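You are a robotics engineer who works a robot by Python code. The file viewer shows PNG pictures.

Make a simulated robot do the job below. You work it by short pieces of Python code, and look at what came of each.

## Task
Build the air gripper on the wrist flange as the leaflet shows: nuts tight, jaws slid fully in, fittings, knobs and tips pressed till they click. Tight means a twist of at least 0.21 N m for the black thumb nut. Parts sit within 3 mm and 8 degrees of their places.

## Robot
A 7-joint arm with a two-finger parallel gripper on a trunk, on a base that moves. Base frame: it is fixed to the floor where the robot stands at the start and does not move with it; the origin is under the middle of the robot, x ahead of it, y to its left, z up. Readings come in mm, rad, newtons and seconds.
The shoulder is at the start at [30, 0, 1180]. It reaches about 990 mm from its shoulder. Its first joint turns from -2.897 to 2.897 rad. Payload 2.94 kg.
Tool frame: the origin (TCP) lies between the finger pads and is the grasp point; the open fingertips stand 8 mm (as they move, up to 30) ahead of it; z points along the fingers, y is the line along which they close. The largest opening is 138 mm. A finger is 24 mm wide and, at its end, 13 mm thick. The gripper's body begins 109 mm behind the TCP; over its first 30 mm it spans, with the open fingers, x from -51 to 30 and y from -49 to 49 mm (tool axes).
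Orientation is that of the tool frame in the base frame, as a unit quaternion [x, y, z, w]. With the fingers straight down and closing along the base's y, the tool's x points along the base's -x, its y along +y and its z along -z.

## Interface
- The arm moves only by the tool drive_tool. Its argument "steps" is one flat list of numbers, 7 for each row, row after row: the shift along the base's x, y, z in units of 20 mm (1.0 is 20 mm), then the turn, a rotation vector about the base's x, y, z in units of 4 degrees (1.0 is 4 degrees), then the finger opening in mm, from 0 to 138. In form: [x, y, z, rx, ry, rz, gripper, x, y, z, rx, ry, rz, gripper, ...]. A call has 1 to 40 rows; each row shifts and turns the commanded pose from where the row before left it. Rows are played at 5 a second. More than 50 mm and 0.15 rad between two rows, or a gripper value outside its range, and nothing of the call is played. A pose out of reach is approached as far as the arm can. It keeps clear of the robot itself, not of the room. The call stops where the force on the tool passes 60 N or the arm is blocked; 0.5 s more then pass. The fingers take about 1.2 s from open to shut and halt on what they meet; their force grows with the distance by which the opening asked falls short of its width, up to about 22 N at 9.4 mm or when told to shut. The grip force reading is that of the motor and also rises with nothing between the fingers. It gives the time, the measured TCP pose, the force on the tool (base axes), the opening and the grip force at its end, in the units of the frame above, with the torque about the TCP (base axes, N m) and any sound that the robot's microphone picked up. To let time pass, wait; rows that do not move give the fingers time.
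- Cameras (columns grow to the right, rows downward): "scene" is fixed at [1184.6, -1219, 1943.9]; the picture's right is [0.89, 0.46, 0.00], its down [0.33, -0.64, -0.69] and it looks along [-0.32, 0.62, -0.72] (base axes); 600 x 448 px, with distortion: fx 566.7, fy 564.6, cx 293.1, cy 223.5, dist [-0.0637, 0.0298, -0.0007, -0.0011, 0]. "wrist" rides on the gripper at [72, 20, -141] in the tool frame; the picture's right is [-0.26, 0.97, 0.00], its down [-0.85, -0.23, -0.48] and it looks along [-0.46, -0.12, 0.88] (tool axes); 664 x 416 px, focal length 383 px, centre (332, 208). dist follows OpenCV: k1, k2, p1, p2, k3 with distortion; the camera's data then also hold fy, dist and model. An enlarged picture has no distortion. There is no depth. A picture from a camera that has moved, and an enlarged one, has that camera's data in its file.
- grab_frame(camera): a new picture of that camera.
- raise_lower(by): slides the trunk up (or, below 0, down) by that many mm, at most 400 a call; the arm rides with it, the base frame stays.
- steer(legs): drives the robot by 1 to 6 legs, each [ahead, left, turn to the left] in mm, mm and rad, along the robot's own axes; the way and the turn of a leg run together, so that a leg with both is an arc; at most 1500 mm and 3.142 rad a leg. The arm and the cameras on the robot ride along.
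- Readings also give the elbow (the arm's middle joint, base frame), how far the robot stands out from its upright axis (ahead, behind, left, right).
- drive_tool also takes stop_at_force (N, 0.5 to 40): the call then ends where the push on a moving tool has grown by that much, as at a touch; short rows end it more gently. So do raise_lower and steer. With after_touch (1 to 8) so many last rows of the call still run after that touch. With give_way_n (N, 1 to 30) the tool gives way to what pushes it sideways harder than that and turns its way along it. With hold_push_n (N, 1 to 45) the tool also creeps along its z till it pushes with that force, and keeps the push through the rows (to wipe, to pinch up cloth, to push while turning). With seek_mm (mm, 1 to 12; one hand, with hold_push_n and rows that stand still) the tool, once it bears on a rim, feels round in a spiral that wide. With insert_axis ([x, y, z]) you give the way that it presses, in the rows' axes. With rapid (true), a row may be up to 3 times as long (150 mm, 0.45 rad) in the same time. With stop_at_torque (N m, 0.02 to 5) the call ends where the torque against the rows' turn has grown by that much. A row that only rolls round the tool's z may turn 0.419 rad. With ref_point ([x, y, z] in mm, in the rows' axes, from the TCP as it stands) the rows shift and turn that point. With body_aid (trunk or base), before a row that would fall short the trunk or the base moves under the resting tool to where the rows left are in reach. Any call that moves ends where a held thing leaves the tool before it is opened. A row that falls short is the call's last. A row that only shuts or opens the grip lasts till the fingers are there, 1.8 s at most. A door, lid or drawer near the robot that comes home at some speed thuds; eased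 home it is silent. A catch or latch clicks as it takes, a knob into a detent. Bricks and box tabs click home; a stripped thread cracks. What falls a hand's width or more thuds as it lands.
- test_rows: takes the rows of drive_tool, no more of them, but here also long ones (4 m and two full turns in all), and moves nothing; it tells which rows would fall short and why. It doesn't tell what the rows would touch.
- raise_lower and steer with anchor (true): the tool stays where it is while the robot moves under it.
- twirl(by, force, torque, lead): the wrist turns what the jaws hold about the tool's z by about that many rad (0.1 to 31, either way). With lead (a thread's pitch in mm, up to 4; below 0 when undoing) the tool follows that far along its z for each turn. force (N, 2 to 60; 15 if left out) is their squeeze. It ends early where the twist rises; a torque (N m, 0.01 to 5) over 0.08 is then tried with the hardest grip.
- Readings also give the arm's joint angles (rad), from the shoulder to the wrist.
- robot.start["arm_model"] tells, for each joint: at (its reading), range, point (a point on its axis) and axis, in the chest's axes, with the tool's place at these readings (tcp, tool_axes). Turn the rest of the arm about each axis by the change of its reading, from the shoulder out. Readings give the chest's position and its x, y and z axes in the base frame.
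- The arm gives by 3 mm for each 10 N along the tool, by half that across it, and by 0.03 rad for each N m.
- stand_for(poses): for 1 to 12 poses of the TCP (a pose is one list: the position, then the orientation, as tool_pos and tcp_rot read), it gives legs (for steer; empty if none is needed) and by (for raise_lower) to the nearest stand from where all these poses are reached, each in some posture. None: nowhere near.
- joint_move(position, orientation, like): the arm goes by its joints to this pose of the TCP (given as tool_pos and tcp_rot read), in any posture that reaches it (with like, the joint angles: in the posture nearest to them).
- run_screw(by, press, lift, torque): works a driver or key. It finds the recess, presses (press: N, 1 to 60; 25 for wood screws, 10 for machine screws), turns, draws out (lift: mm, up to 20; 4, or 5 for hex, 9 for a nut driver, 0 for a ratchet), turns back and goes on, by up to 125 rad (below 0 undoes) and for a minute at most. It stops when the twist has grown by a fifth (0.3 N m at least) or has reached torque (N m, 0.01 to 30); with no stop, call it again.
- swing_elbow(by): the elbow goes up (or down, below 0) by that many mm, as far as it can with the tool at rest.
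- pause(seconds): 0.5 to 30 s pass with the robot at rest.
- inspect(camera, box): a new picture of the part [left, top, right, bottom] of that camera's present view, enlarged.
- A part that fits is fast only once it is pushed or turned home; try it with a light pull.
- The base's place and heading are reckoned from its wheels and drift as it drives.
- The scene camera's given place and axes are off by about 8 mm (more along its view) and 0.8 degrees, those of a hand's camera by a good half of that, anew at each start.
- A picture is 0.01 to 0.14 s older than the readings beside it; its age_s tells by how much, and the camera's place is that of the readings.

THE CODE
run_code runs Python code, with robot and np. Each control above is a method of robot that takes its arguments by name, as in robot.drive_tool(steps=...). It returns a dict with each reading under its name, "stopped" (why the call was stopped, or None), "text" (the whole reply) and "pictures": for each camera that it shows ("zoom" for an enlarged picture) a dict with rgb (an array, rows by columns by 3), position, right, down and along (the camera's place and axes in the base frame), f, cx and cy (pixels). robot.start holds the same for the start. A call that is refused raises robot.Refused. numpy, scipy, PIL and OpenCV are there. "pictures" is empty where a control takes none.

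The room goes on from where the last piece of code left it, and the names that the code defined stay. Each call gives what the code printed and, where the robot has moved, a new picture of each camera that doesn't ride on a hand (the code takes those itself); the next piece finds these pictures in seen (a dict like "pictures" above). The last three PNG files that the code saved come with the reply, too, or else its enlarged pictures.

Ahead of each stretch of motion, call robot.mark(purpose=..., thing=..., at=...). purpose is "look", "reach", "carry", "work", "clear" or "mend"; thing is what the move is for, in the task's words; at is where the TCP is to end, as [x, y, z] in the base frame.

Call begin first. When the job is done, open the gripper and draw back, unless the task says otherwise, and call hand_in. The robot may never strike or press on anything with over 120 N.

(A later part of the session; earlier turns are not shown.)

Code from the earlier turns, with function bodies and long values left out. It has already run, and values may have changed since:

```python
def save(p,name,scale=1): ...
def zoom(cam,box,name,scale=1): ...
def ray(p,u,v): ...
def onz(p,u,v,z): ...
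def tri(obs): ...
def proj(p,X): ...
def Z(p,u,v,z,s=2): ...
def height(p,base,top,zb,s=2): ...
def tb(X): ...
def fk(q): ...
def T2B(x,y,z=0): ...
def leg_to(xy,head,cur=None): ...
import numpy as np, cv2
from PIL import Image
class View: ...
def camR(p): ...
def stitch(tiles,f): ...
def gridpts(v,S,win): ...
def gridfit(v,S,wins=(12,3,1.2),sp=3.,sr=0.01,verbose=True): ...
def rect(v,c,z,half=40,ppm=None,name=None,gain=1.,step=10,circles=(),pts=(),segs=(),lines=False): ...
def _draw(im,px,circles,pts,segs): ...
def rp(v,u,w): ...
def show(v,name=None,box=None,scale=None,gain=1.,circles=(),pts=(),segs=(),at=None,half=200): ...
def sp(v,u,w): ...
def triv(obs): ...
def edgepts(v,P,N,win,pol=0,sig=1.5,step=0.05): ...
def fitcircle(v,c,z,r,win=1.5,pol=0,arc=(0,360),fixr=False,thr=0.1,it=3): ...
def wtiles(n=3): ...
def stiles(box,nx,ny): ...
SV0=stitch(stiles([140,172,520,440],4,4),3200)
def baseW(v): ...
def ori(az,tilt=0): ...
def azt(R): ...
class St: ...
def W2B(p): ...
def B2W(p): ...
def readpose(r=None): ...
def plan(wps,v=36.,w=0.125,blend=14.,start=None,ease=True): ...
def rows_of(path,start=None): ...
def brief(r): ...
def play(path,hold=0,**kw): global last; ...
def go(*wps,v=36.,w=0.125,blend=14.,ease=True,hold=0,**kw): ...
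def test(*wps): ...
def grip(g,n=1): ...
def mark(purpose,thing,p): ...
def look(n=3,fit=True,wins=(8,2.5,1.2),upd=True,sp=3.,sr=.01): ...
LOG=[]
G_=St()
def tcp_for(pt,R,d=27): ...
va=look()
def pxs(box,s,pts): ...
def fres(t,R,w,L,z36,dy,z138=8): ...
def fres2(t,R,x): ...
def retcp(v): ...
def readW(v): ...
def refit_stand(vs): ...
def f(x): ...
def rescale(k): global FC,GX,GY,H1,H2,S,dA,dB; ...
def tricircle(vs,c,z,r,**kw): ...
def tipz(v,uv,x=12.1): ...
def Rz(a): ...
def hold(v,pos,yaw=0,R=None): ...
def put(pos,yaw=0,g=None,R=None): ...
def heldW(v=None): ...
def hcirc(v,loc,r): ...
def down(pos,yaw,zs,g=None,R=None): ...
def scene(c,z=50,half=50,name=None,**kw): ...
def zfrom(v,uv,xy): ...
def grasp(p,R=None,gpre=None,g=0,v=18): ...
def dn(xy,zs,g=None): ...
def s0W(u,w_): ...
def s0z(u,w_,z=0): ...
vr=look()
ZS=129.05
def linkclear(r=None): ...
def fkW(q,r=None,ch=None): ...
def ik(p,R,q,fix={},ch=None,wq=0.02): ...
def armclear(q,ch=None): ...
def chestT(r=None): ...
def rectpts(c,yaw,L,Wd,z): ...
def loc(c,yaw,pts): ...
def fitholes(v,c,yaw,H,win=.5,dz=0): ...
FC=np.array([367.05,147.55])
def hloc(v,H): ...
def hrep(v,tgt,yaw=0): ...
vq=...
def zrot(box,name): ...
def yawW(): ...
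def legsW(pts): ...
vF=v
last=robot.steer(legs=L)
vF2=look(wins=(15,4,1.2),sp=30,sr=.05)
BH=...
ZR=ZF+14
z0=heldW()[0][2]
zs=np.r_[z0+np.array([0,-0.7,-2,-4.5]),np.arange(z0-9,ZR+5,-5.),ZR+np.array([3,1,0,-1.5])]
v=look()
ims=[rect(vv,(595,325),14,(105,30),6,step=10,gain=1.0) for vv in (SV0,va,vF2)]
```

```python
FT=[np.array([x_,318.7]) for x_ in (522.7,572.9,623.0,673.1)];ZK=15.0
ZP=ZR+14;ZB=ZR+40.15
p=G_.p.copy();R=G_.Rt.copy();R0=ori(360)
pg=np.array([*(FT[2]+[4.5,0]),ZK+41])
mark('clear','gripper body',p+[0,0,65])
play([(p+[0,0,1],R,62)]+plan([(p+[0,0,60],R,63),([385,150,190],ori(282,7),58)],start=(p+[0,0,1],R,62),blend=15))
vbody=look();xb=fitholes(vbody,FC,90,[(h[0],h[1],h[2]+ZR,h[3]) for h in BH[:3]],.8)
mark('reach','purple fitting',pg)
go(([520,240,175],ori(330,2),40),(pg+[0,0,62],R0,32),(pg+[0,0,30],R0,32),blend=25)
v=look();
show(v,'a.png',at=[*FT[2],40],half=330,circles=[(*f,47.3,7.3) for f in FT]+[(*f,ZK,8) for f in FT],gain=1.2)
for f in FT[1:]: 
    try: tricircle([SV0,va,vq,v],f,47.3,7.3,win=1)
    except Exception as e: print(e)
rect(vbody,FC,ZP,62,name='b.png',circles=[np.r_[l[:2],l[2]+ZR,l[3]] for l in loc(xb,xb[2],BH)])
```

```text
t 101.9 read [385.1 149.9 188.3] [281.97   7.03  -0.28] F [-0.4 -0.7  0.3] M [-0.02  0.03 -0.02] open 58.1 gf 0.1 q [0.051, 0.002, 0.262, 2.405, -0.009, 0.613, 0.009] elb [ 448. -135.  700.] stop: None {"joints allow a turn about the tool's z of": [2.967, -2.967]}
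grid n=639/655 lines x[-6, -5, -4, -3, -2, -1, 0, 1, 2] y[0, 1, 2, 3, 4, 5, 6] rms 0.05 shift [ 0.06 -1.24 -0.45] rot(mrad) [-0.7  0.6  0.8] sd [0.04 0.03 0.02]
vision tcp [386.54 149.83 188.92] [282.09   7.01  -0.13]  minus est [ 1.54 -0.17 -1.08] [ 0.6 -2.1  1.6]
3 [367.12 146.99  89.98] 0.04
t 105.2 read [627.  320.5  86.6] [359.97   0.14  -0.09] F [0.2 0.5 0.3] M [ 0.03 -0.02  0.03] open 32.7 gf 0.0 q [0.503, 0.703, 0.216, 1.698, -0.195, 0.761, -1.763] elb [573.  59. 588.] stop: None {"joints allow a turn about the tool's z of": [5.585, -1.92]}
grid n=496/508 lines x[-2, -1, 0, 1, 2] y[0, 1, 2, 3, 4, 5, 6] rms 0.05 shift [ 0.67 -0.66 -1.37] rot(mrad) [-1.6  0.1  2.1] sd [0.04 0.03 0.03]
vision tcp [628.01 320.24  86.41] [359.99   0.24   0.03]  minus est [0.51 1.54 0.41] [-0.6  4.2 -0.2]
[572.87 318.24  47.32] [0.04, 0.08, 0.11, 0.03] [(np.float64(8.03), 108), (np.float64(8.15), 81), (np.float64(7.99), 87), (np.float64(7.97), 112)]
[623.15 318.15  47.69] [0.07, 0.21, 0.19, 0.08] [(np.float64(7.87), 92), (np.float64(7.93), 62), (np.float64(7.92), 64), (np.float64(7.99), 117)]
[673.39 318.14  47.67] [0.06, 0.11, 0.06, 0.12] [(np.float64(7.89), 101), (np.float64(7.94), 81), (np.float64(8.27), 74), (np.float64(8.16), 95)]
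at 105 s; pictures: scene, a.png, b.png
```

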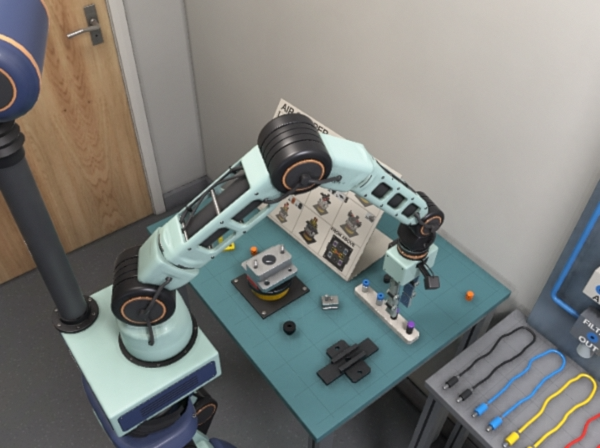

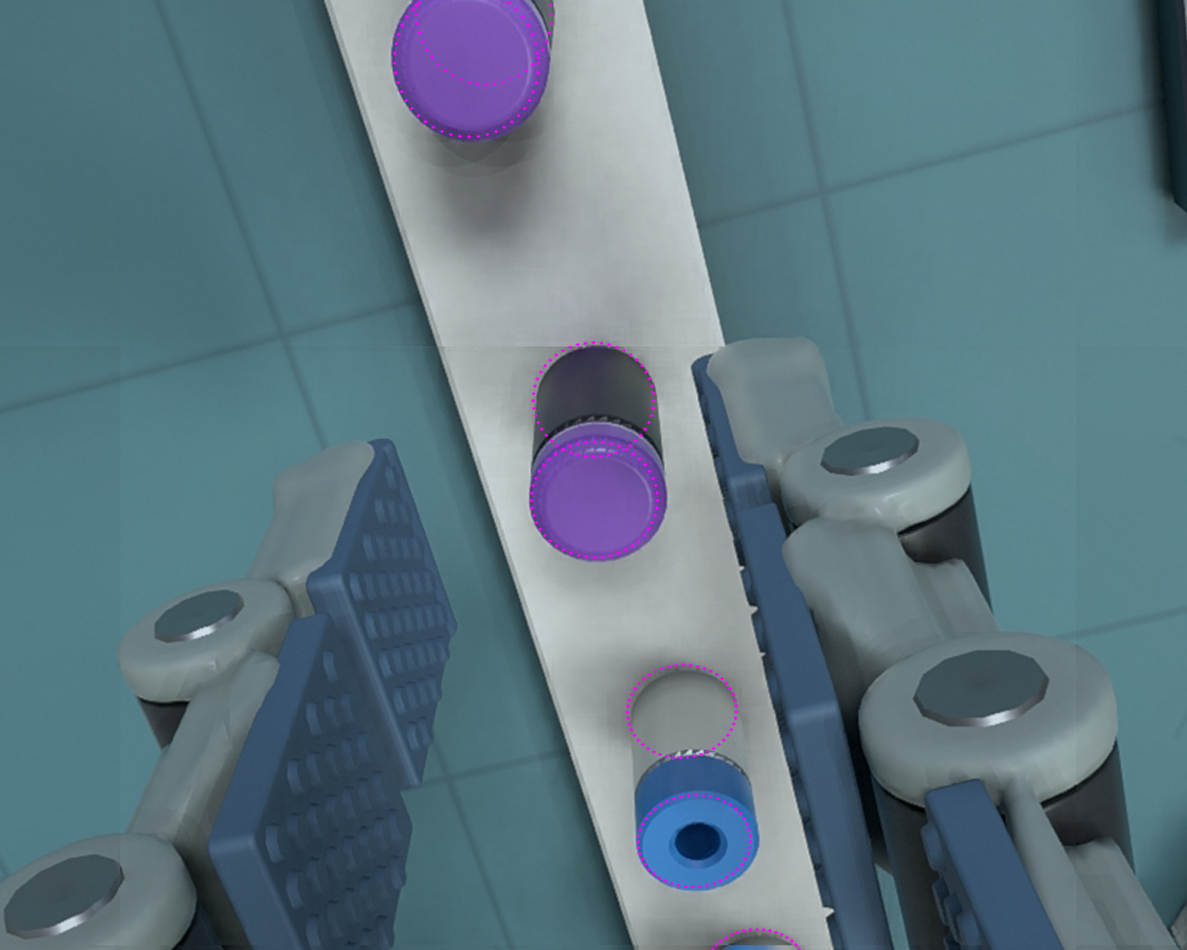

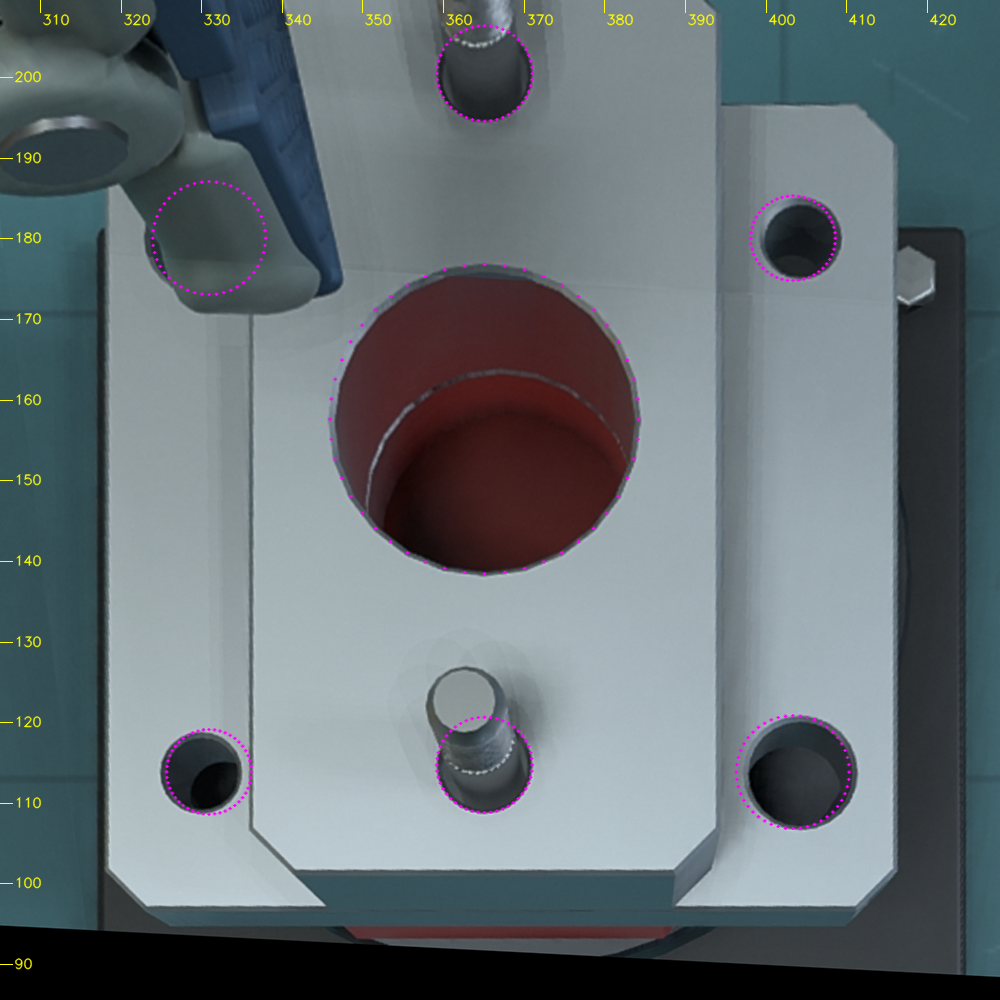

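```python
for c,r_ in (((404.3,113.8),7),((404.3,180),5.05),((330,113.8),5.05)): print(fitcircle(vbody,c,ZP,r_,win=.4))
FT=[np.array([x_,318.15]) for x_ in (522.65,572.87,623.15,673.39)]
BH=[(38.15,0,40.15,5.27),(-38.15,0,40.15,5.27),(0,0,40.15,17.05),(33.1,37.15,14,7),(-33.1,-37.15,14,7),(-33.1,37.15,14,5.05),(33.1,-37.15,14,5.05)]
grasp(np.array([*(FT[2]+[4.5,0]),ZK+41]),gpre=27)
v=look();vg=v
o=fitcircle(v,FT[2],47.5,8,win=1,arc=(100,330));print(o)
show(v,'a.png',at=[*FT[2],40],half=260,circles=[o[0],(*FT[2],ZK,8)],gain=1.2)
```

```text
(array([404.5610081 , 113.80210964,  78.1       ,   6.80672553]), 92, 120)
(array([404.32757183, 180.14407732,  78.1       ,   4.96338769]), 99, 120)
(array([329.90862229, 113.81829445,  78.1       ,   4.98684262]), 99, 120)
t 107.3 read [625.9 317.3  54.7] [359.86   0.14  -0.09] F [0.9 1.  0.8] M [ 0.03 -0.02 -0.01] open 16.0 gf 21.7 q [0.492, 0.756, 0.204, 1.712, -0.211, 0.695, -1.747] elb [572.  72. 576.] stop: None {'mean force': [-0.01, 0.48, 0.39], "joints allow a turn about the tool's z of": [5.76, -1.92]}
grid n=403/419 lines x[-2, -1, 0, 1, 2] y[0, 1, 2, 3, 4, 5, 6] rms 0.05 shift [ 0.25 -0.71 -1.24] rot(mrad) [-2.3 -1.3  1.2] sd [0.04 0.03 0.04]
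vision tcp [626.29 317.72  55.13] [359.96   0.24   0.03]  minus est [-1.36 -0.43 -0.87] [ 0.1 -0.  -0.6]
(array([622.84315877, 317.74287453,  47.5       ,   7.82361805]), 48, 77)
at 107 s; pictures: scene, a.png
```

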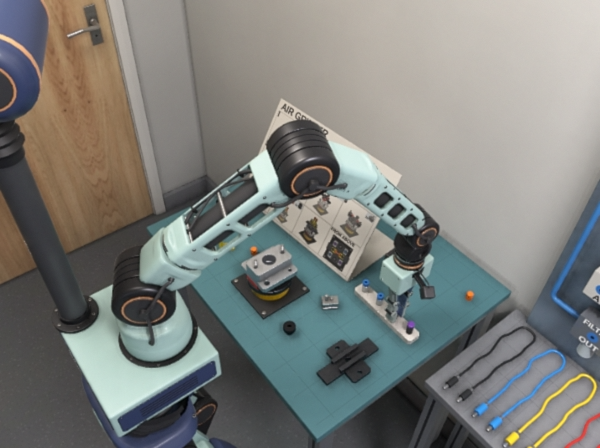

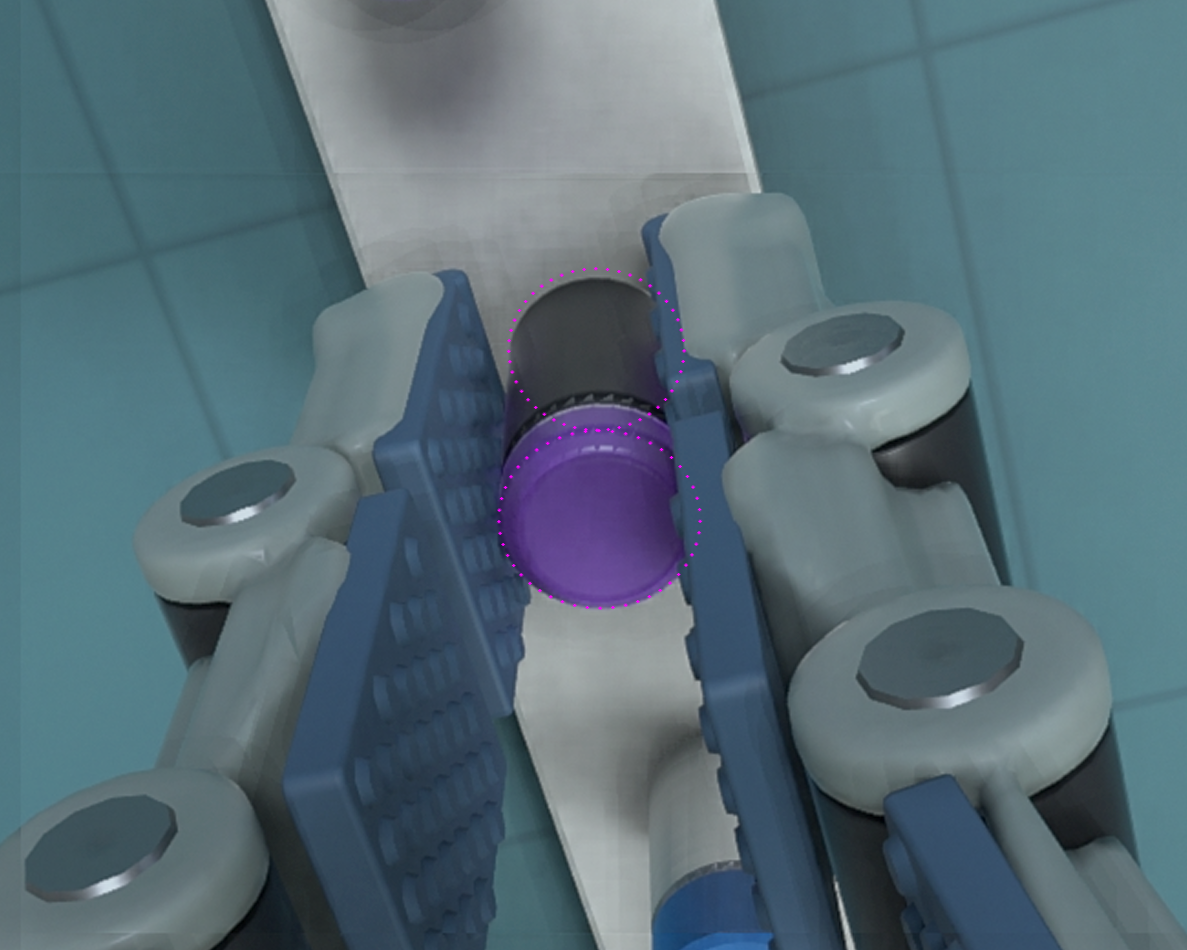

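```python
hold(vg,[623.05,317.75,ZK])
PORT={'FR':np.array([404.3,113.85]),'BR':np.array([404.3,180.1]),'FL':np.array([329.95,113.85]),'BL':np.array([329.95,180.1])}
P_=PORT['FR']
mark('carry','purple fitting',put([*P_,ZP])[0])
path=plan([put([623.05,317.75,ZK+30]),put([600,295,95]),put([450,135,135]),put([*(P_+[3,0]),128]),put([*P_,ZP+20])],blend=14)
play(path)
v=look();hrep(v,[*P_,ZP])
FH=[(0,0,32.5,7.9),(0,0,0.5,8)]
show(v,'a.png',at=heldW(v)[0],half=260,circles=hloc(v,FH)+[(*P_,ZP,6.9)],gain=1.3)
sv=scene(P_,95,40,'s.png',circles=hloc(v,FH+[(0,0,-12,6)])+[(*P_,ZP,6.9)],gain=1.2)
```

```text
held at [-3.08 -0.04 40.15]
t 110.5 read [404.9 113.1 139.9] [359.86   0.25  -0.07] F [-0.3  0.6  0. ] M [-0.01 -0.    0.03] open 15.7 gf 22.1 q [0.265, 0.113, 0.445, 2.475, -0.084, 0.564, -1.321] elb [459. -98. 691.] stop: None {"joints allow a turn about the tool's z of": [4.363, -1.745]}
grid n=391/408 lines x[-7, -6, -5, -4, -3, -2, -1] y[-1, 0, 1, 2] rms 0.06 shift [ 0.46 -1.28 -0.95] rot(mrad) [-1.9  0.3  1.6] sd [0.04 0.07 0.04]
vision tcp [406.16 112.51 140.35] [359.93   0.27   0.08]  minus est [-1.39 -1.32  2.11] [-1.   0.6 -0.4]
held - target [-1.41 -1.35 22.12] rot deg [-0.05  0.03 -0.02]
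at 110 s; pictures: scene, a.png, s.png
```

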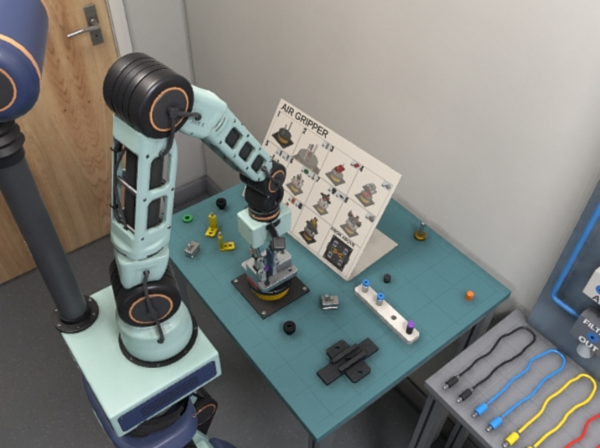

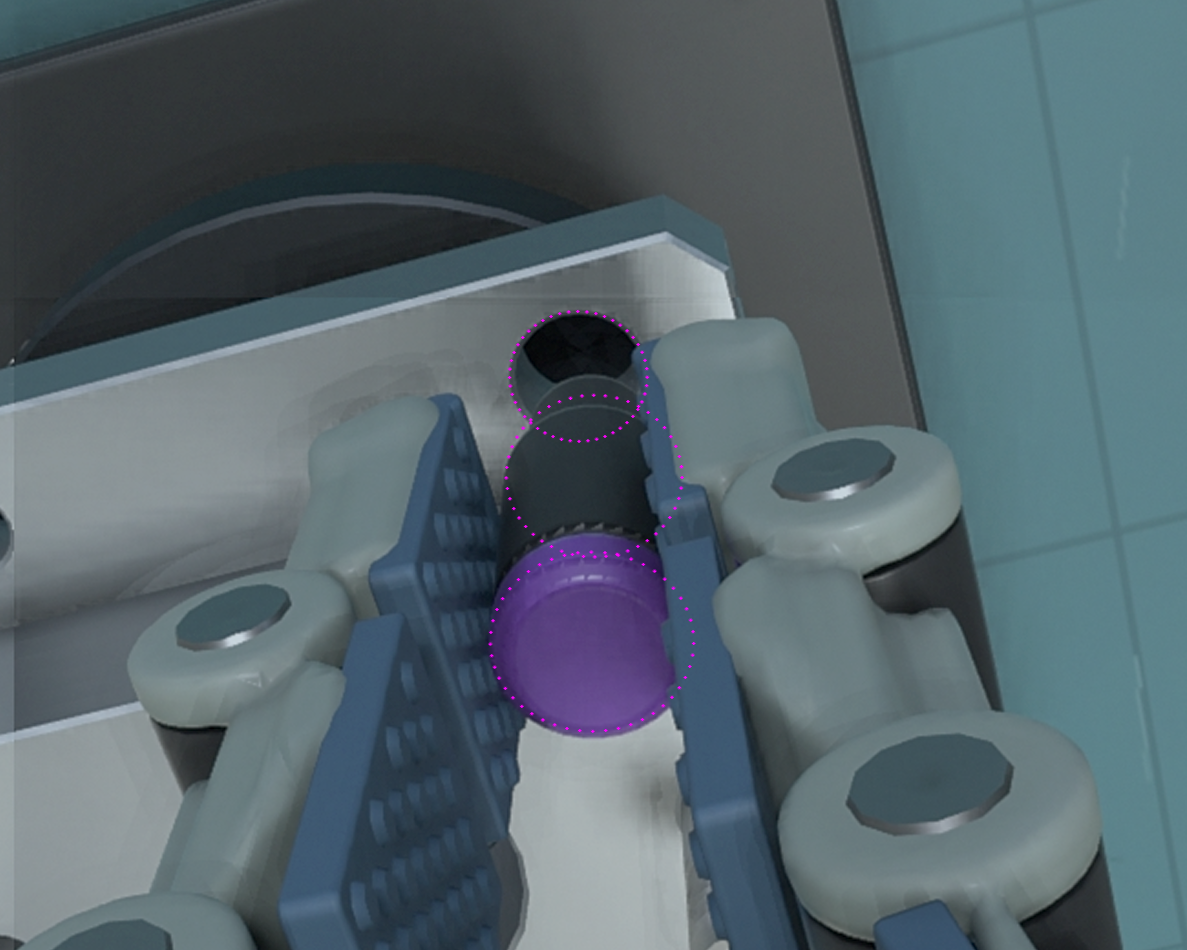

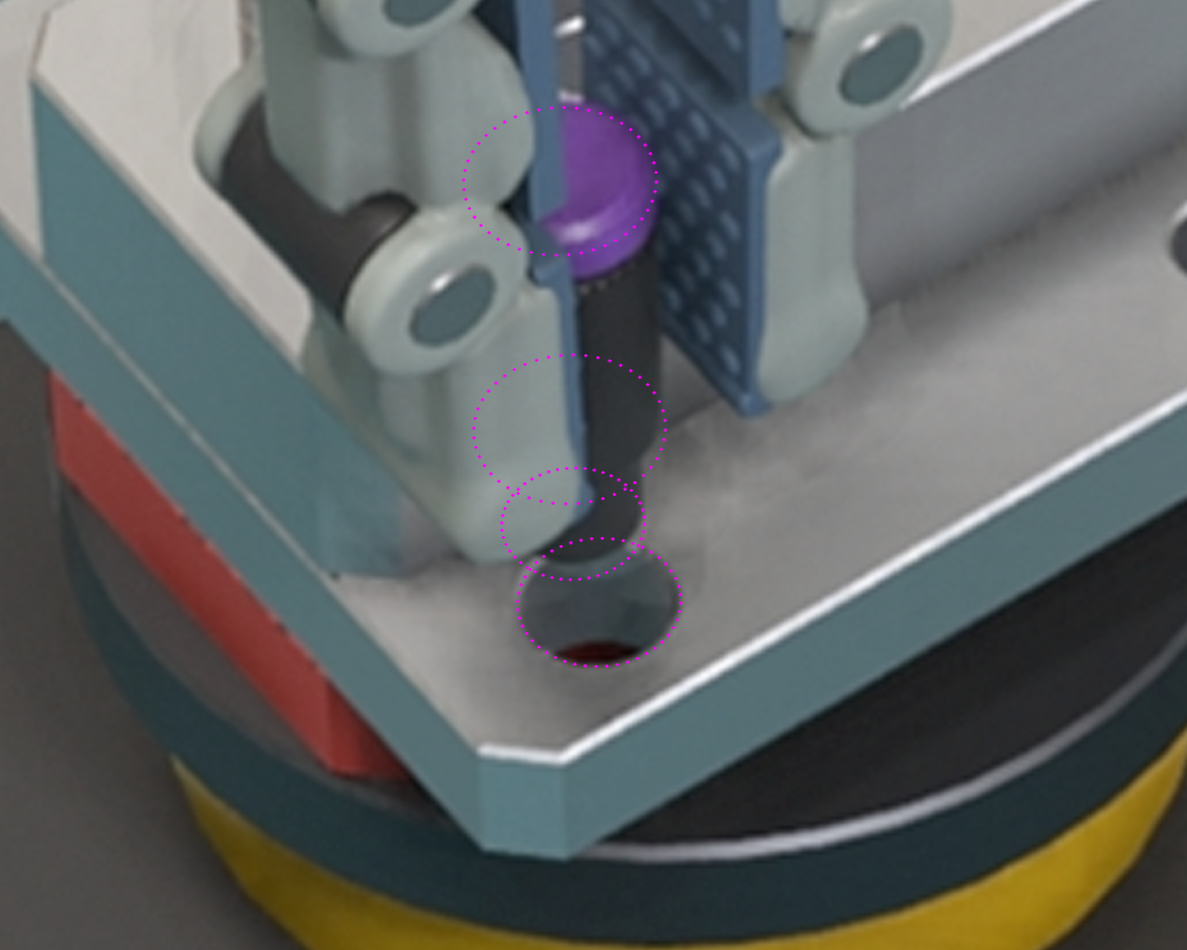

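```python
play(dn(P_,ZP+np.array([20.5,17.5,14.5,13])),stop_at_force=6)
v=look();hrep(v,[*P_,ZP])
show(v,'a.png',at=heldW(v)[0],half=260,circles=hloc(v,FH)+[(*P_,ZP,6.9)],gain=1.3)
```

```text
t 111.7 read [408.5 116.  130.2] [359.97   0.14  -0.09] F [ 0.4 -1.   0.1] M [-0.01  0.01  0.03] open 15.7 gf 22.2 q [0.26, 0.15, 0.433, 2.478, -0.117, 0.527, -1.3] elb [463. -85. 686.] stop: None {"joints allow a turn about the tool's z of": [4.538, -2.793]}
grid n=379/396 lines x[-6, -5, -4, -3, -2, -1] y[-1, 0, 1, 2] rms 0.06 shift [ 0.96 -0.6  -1.05] rot(mrad) [-1.2 -0.3 -0.9] sd [0.04 0.07 0.04]
vision tcp [408.8  114.47 130.14] [359.97   0.24   0.04]  minus est [ 1.23  0.61 -1.09] [ 0.8 -0.4  0.6]
held - target [ 1.25  0.64 11.9 ] rot deg [-0.01  0.01  0.01]
at 112 s; pictures: scene, a.png
```

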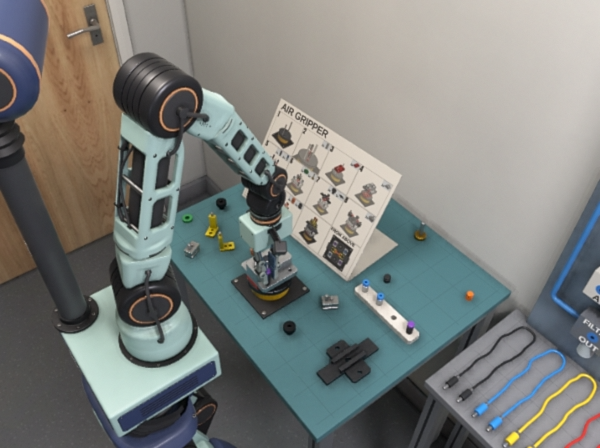

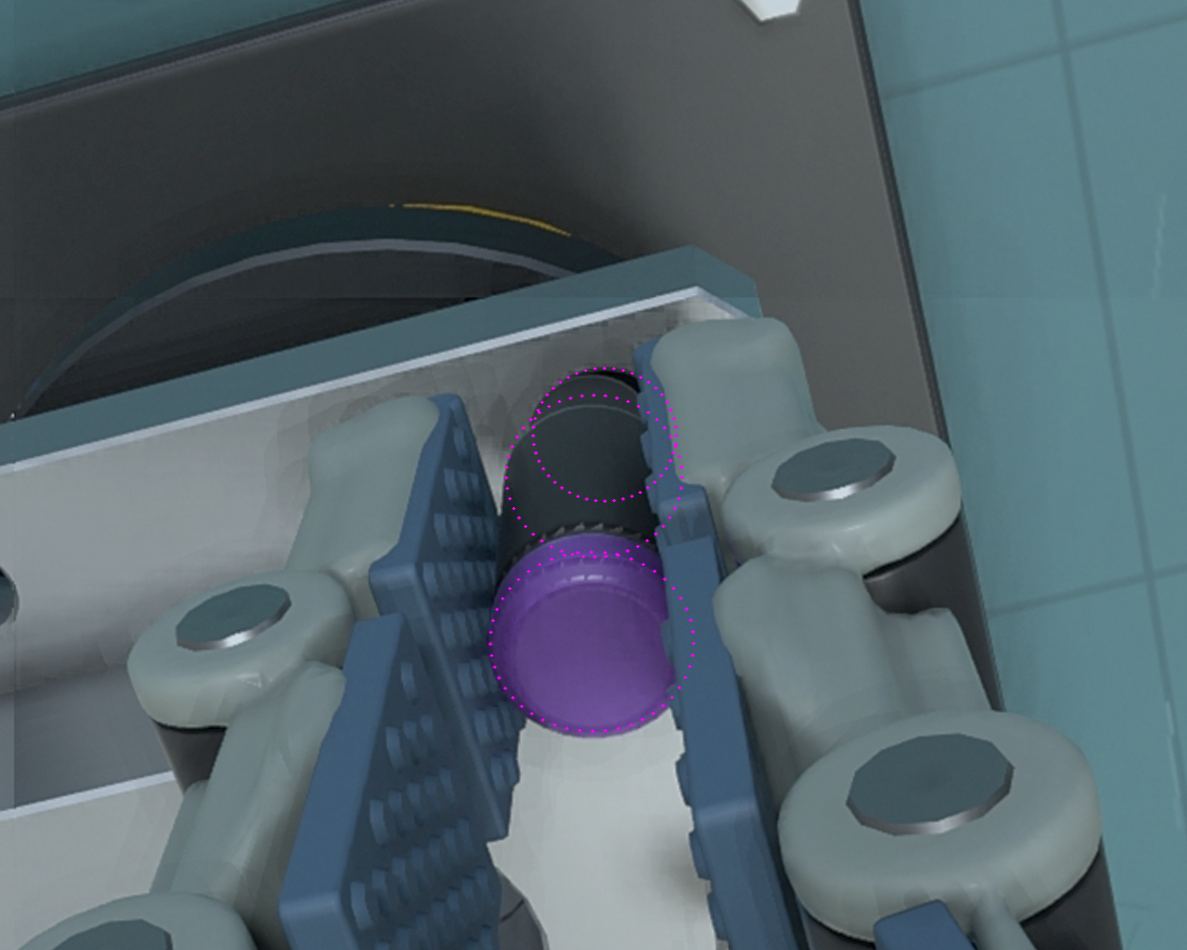

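```python
play(dn(P_+[0.2,0.1],ZP+np.array([11.7,11.2,10,8.5,6.5,4.5,2.5,1,0,-1])),stop_at_force=6)
v=look();hrep(v,[*P_,ZP]);print(last['text'][-300:])
show(v,'a.png',at=heldW(v)[0],half=260,circles=hloc(v,FH)+[(*P_,ZP,6.9)],gain=1.3)
```

```text
t 113.9 read [407.2 113.8 118.1] [359.97   0.14  -0.09] F [-0.6  0.2  0.5] M [ 0.    0.   -0.01] open 15.7 gf 21.7 q [0.241, 0.187, 0.421, 2.489, -0.155, 0.485, -1.26] elb [466. -74. 684.] stop: None {"joints allow a turn about the tool's z of": [5.585, -2.793]}
grid n=339/352 lines x[-6, -5, -4, -3, -2, -1] y[-1, 0, 1, 2] rms 0.06 shift [ 0.96 -2.63 -0.19] rot(mrad) [-0.9 -1.7  0.1] sd [0.04 0.07 0.05]
vision tcp [408.05 113.32 117.88] [359.97   0.24   0.08]  minus est [ 0.3  -0.61  0.64] [-0.7 -0.1  0. ]
held - target [ 0.5  -0.53 -0.36] rot deg [-0.05  0.    0.01]
 a turn about the tool's z of: [5.585, -2.793]
trunk travel left (down, up): [-403.0, 51.0]
robot x, y, heading: [673.7, -812.1, 1.164]
stands out: [364.0, 283.0, 283.0, 283.0]
chest position: [673.3, -813.3, 1182.6]
chest axes: [[0.3949, 0.9187, -0.0001], [-0.9187, 0.3949, 0.0], [0.0, 0.0001, 1.0]]
at 114 s; pictures: scene, a.png
```

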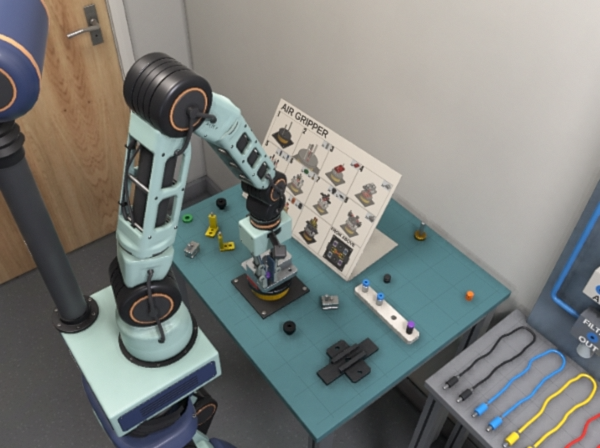

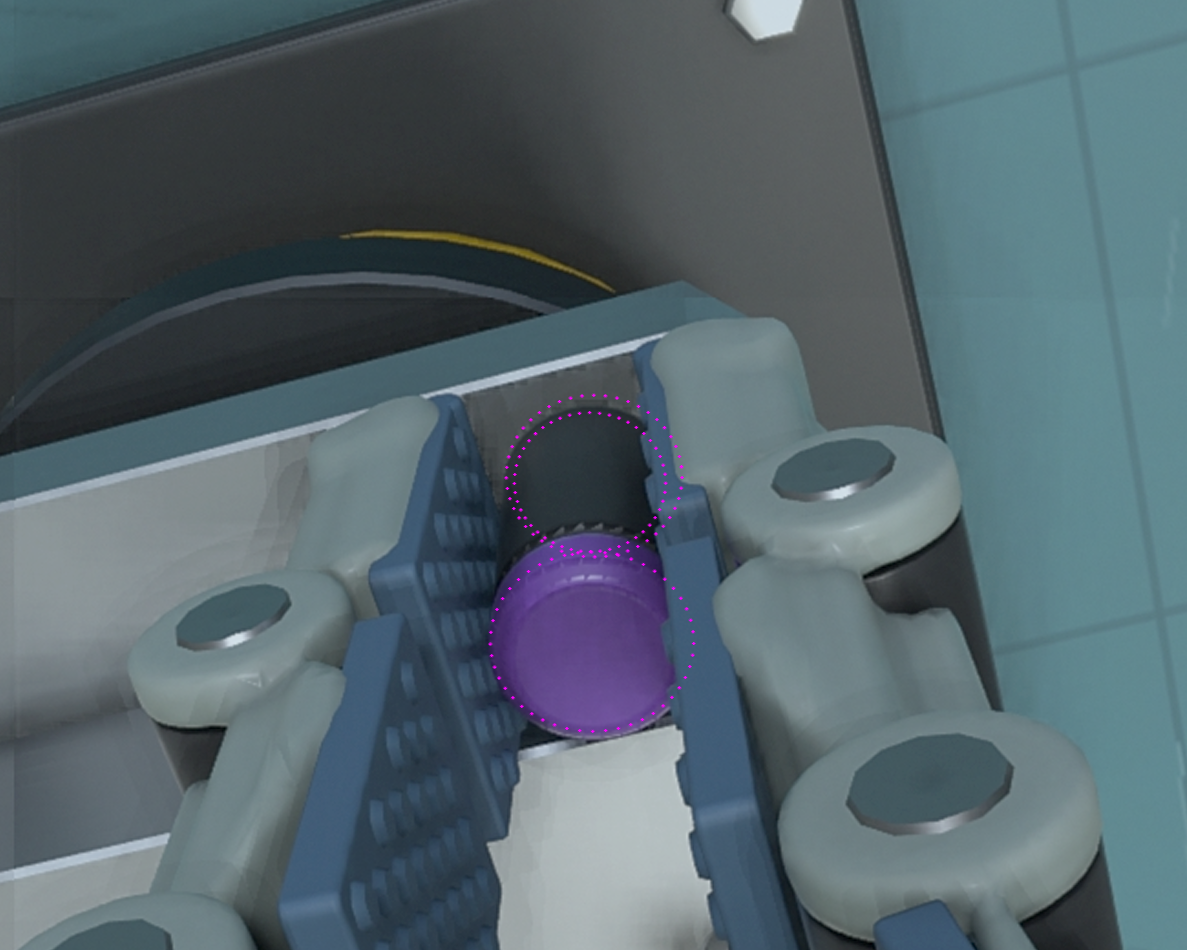

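```python
mark('work','purple fitting',G_.p)
p=G_.p.copy();R=G_.Rt.copy()
play([(p+[0,0,-z],R,0) for z in (1.5,3,4.5,6,7.5,9)],stop_at_force=25)
print([l for l in last['text'].split('\n') if 'sound' in l.lower() or 'click' in l.lower()])
v=look();hrep(v,[*P_,ZP])
show(v,'a.png',at=heldW(v)[0],half=260,circles=hloc(v,FH)+[(*P_,ZP,6.9)],gain=1.3)
```

```text
t 116.0 read [407.1 116.3 117. ] [359.86   0.14  -0.09] F [-0.7  0.7  2.5] M [ 0.05 -0.01  0.03] open 15.7 gf 21.6 q [0.239, 0.192, 0.419, 2.487, -0.161, 0.48, -1.255] elb [461. -69. 683.] stop: stopped in row 6: the force on the tool changed by as much as was asked; the commanded pose now lies on the row's line, as far along as the tool got {"joints allow a turn about the tool's z of": [5.585, -2.793], 'stopped in row 6': "the force on the tool changed by as much as was asked; the commanded pose now lies on the row's line, as far along as the tool got"}
[]
grid n=334/347 lines x[-6, -5, -4, -3, -2, -1] y[-1, 0, 1, 2] rms 0.05 shift [-0.54 -0.41  0.16] rot(mrad) [-1.6 -2.   0. ] sd [0.04 0.07 0.05]
vision tcp [407.98 114.84 116.6 ] [359.95   0.25  -0.08]  minus est [ 0.93 -1.49 -0.39] [-0.1  2.   1.7]
held - target [ 0.43  1.1  -1.63] rot deg [ 0.11  0.02 -0.  ]
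at 116 s; pictures: scene, a.png
```

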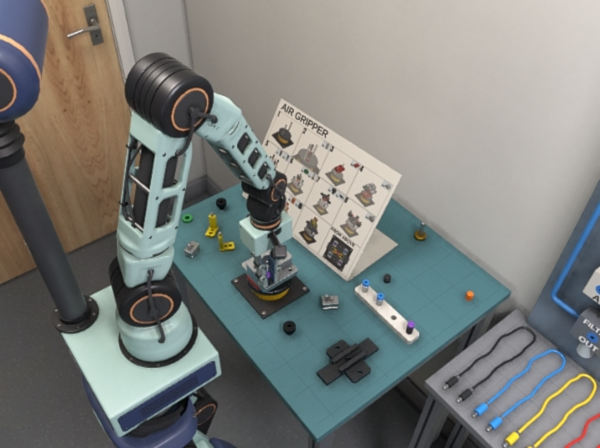

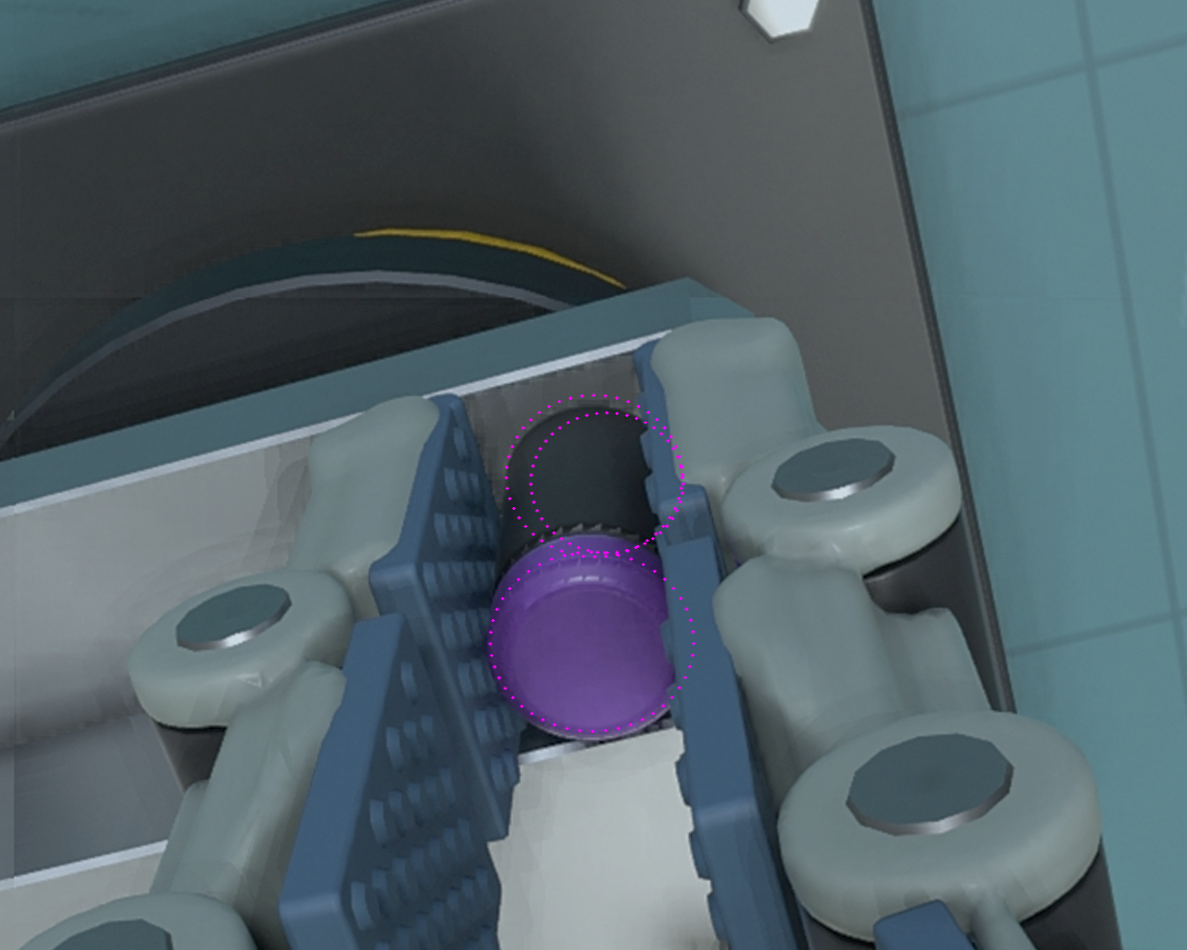

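```python
print(LOG[-1][0]['text']);print(LOG[-2][0]['text'][:400])
vv=v
x=fitholes(v,FC,90,[(h[0],h[1],h[2]+ZR,h[3]) for h in BH],1.2)
sv=scene(FC+[20,-15],90,55,'s.png',circles=[np.r_[l[:2],l[2]+ZR,l[3]] for l in loc(xb,xb[2],BH)]+[(*P_,ZP+32,7.9),(*P_,ZP,7.9)],segs=[rectpts(xb,90,100,98,ZP-.7)],gain=1.2)
show(v,'w.png',circles=[np.r_[l[:2],l[2]+ZR,l[3]] for l in loc(xb,xb[2],BH)],segs=[rectpts(xb,90,100,98,ZP-.7),rectpts(xb,90,100,52,ZB-.7)],box=(300,150,1500,1000))
```

```text
time_s: 116.0
tool_pos: [755.6, -503.7, 964.4]
tcp_rot: [0.979, -0.203, -0.001, -0.001]
wrist_force: [-0.4, 0.9, 2.5]
moment: [0.04, -0.03, 0.03]
opening: 15.7
gripper_force: 21.6
joint angles: [0.239, 0.192, 0.419, 2.487, -0.161, 0.48, -1.255]
elbow: [731.9, -694.8, 1530.9]
joints allow a turn about the tool's z of: [5.585, -2.793]
trunk travel left (down, up): [-403.0, 50.0]
robot x, y, heading: [673.8, -812.0, 1.164]
stands out: [365.0, 283.0, 283.0, 283.0]
chest position: [673.2, -813.3, 1182.5]
chest axes: [[0.3949, 0.9187, 0.0], [-0.9187, 0.3949, -0.0001], [-0.0001, 0.0, 1.0]]
stopped in row 6: the force on the tool changed by as much as was asked; the commanded pose now lies on the row's line, as far along as the tool got
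time_s: 113.9
tool_pos: [754.7, -506.1, 965.5]
tcp_rot: [0.979, -0.202, -0.001, -0.001]
wrist_force: [-0.5, 0.4, 0.5]
moment: [0.0, 0.0, -0.01]
opening: 15.7
gripper_force: 21.7
joint angles: [0.241, 0.187, 0.421, 2.489, -0.155, 0.485, -1.26]
elbow: [734.2, -701.6, 1531.9]
joints allow a turn about the tool's z of: [5.585, -2.793]
trunk travel left (down, up): [-403.0, 51.0]
robot x, y, heading: [
7 [367.   147.63  90.68] 0.88
at 116 s; pictures: s.png, w.png
```

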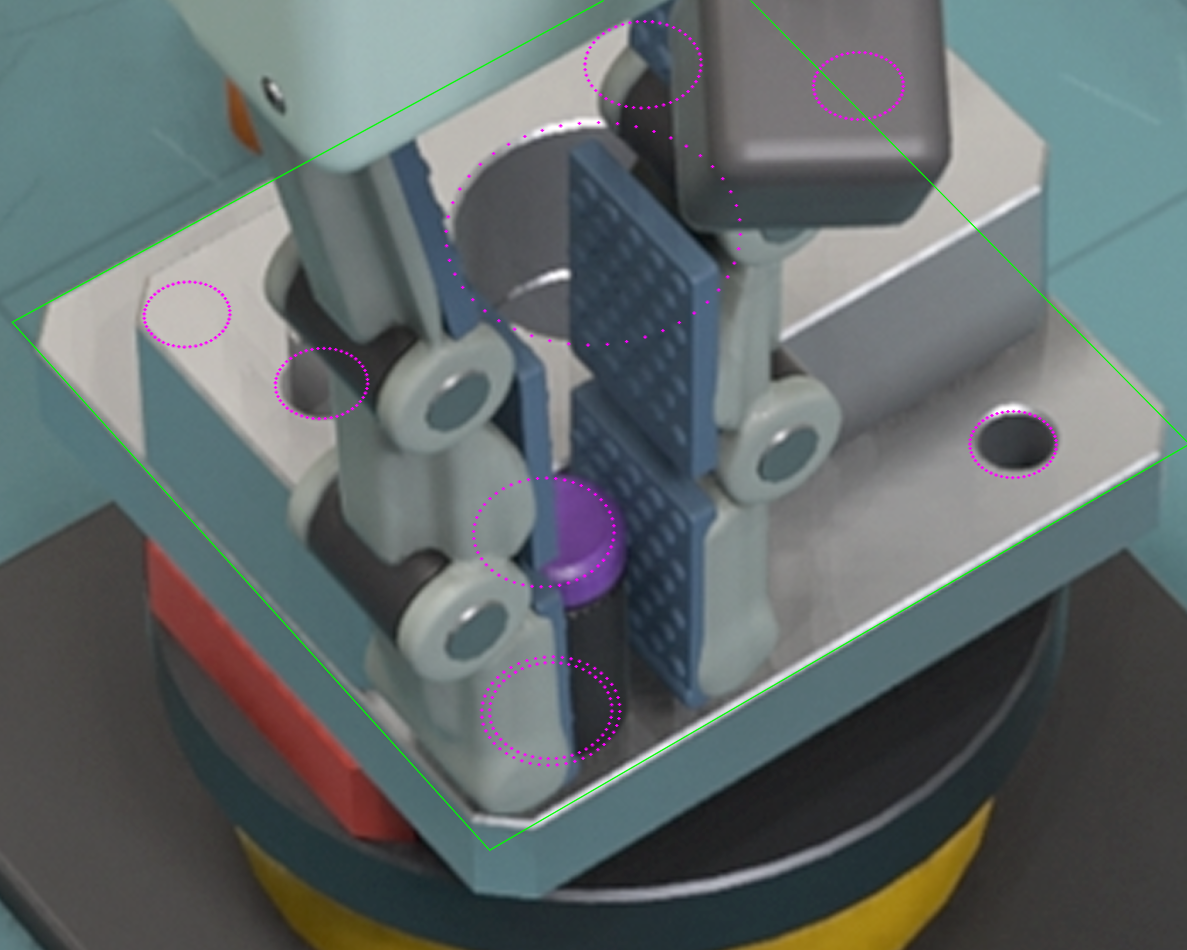

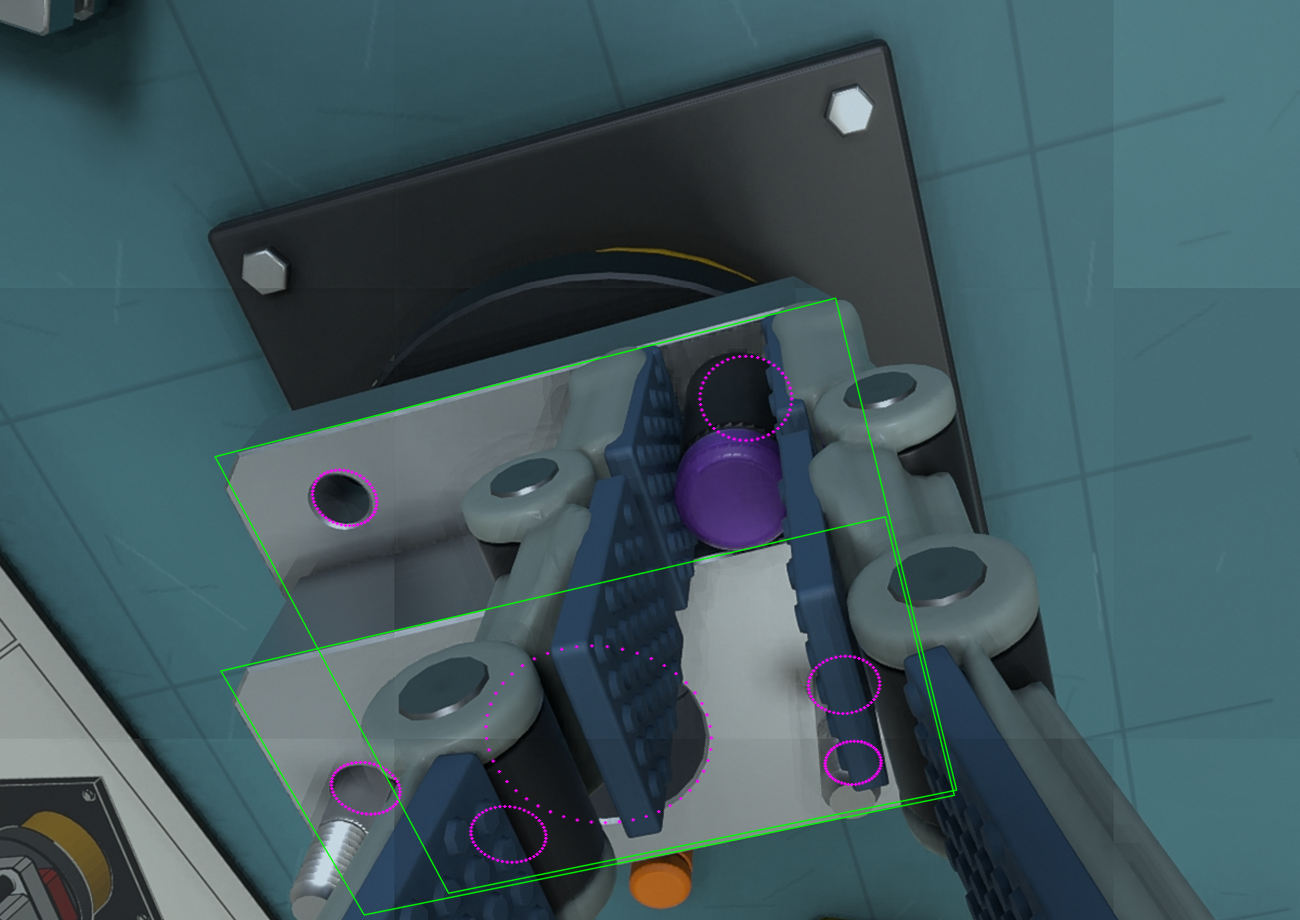

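```python
p=G_.p.copy();R=G_.Rt.copy()
play([(p+[0,-0.8,-z],R,0) for z in (3,6,8.5,10.5)],hold=3)
v=look();hrep(v,[*P_,ZP])
show(v,'a.png',at=heldW(v)[0],half=260,circles=hloc(v,FH)+[(*P_,ZP,6.9)],gain=1.3)
```

```text
t 117.4 read [407.2 116.  112.9] [359.86   0.07  -0.34] F [ 0.2  0.1 22.5] M [ 0.01  0.   -0.02] open 15.7 gf 21.4 q [0.225, 0.206, 0.408, 2.489, -0.187, 0.463, -1.225] elb [466. -65. 682.] stop: None {'mean force': [0.46, -0.7, 22.17], "joints allow a turn about the tool's z of": [5.585, -2.793]}
grid n=319/333 lines x[-6, -5, -4, -3, -2, -1] y[-1, 0, 1, 2] rms 0.06 shift [ 0.12 -0.15 -1.74] rot(mrad) [-0.9 -0.8  1.3] sd [0.04 0.08 0.05]
vision tcp [408.06 114.41 112.54] [359.95  -0.01  -0.28]  minus est [0.08 0.36 6.44] [ 3.4 -4.6 -0.2]
held - target [ 0.69  0.8  -5.71] rot deg [ 0.31 -0.25 -0.01]
at 117 s; pictures: scene, a.png
```

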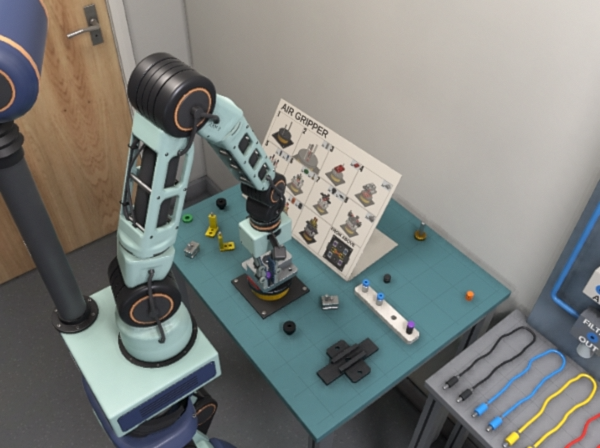

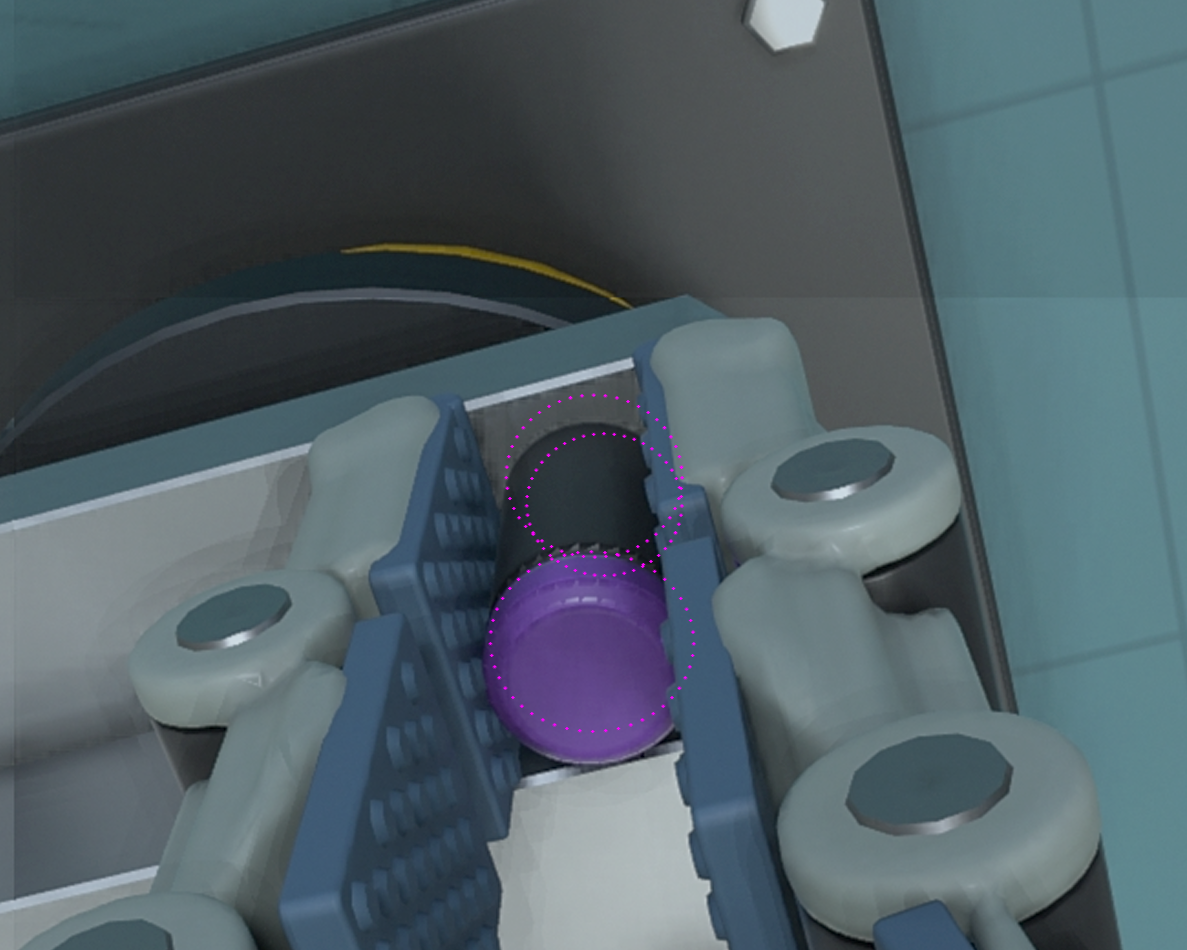

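```python
p=G_.p.copy();R=G_.Rt.copy()
play([(p+[0,0,z],R,0) for z in (3.5,6.5,8,9,10)],hold=2,stop_at_force=32)
v=look();hrep(v,[*P_,ZP])
show(v,'a.png',at=heldW(v)[0],half=260,circles=[(*P_,ZP,6.9)],gain=1.3)
sv=scene(FC+[20,-15],90,55,'s.png',circles=[np.r_[l[:2],l[2]+ZR,l[3]] for l in loc(xb,xb[2],BH)]+[(*P_,ZP+32,7.9),(*P_,ZP,7.9)],segs=[rectpts(xb,90,100,98,ZP-.7)],gain=1.2)
```

```text
t 119.0 read [407.5 113.1 115.1] [359.86  -0.09  -0.14] F [0.1 0.5 0.2] M [ 0.02 -0.   -0.04] open 15.7 gf 21.7 q [0.227, 0.197, 0.412, 2.491, -0.176, 0.475, -1.234] elb [463. -69. 683.] stop: None {'mean force': [0.02, 0.11, -0.29], "joints allow a turn about the tool's z of": [5.585, -2.793]}
grid n=324/335 lines x[-6, -5, -4, -3, -2, -1] y[-1, 0, 1, 2, 3] rms 0.06 shift [ 0.52 -0.88 -0.95] rot(mrad) [-0.9  0.6  2.2] sd [0.04 0.07 0.05]
vision tcp [407.77 113.14 114.51] [359.96  -0.09   0.04]  minus est [-0.29 -1.27 -8.03] [-5.7 -1.3  0.2]
held - target [ 0.46 -0.7  -3.74] rot deg [-0.02 -0.32  0.  ]
at 119 s; pictures: scene, a.png, s.png
```

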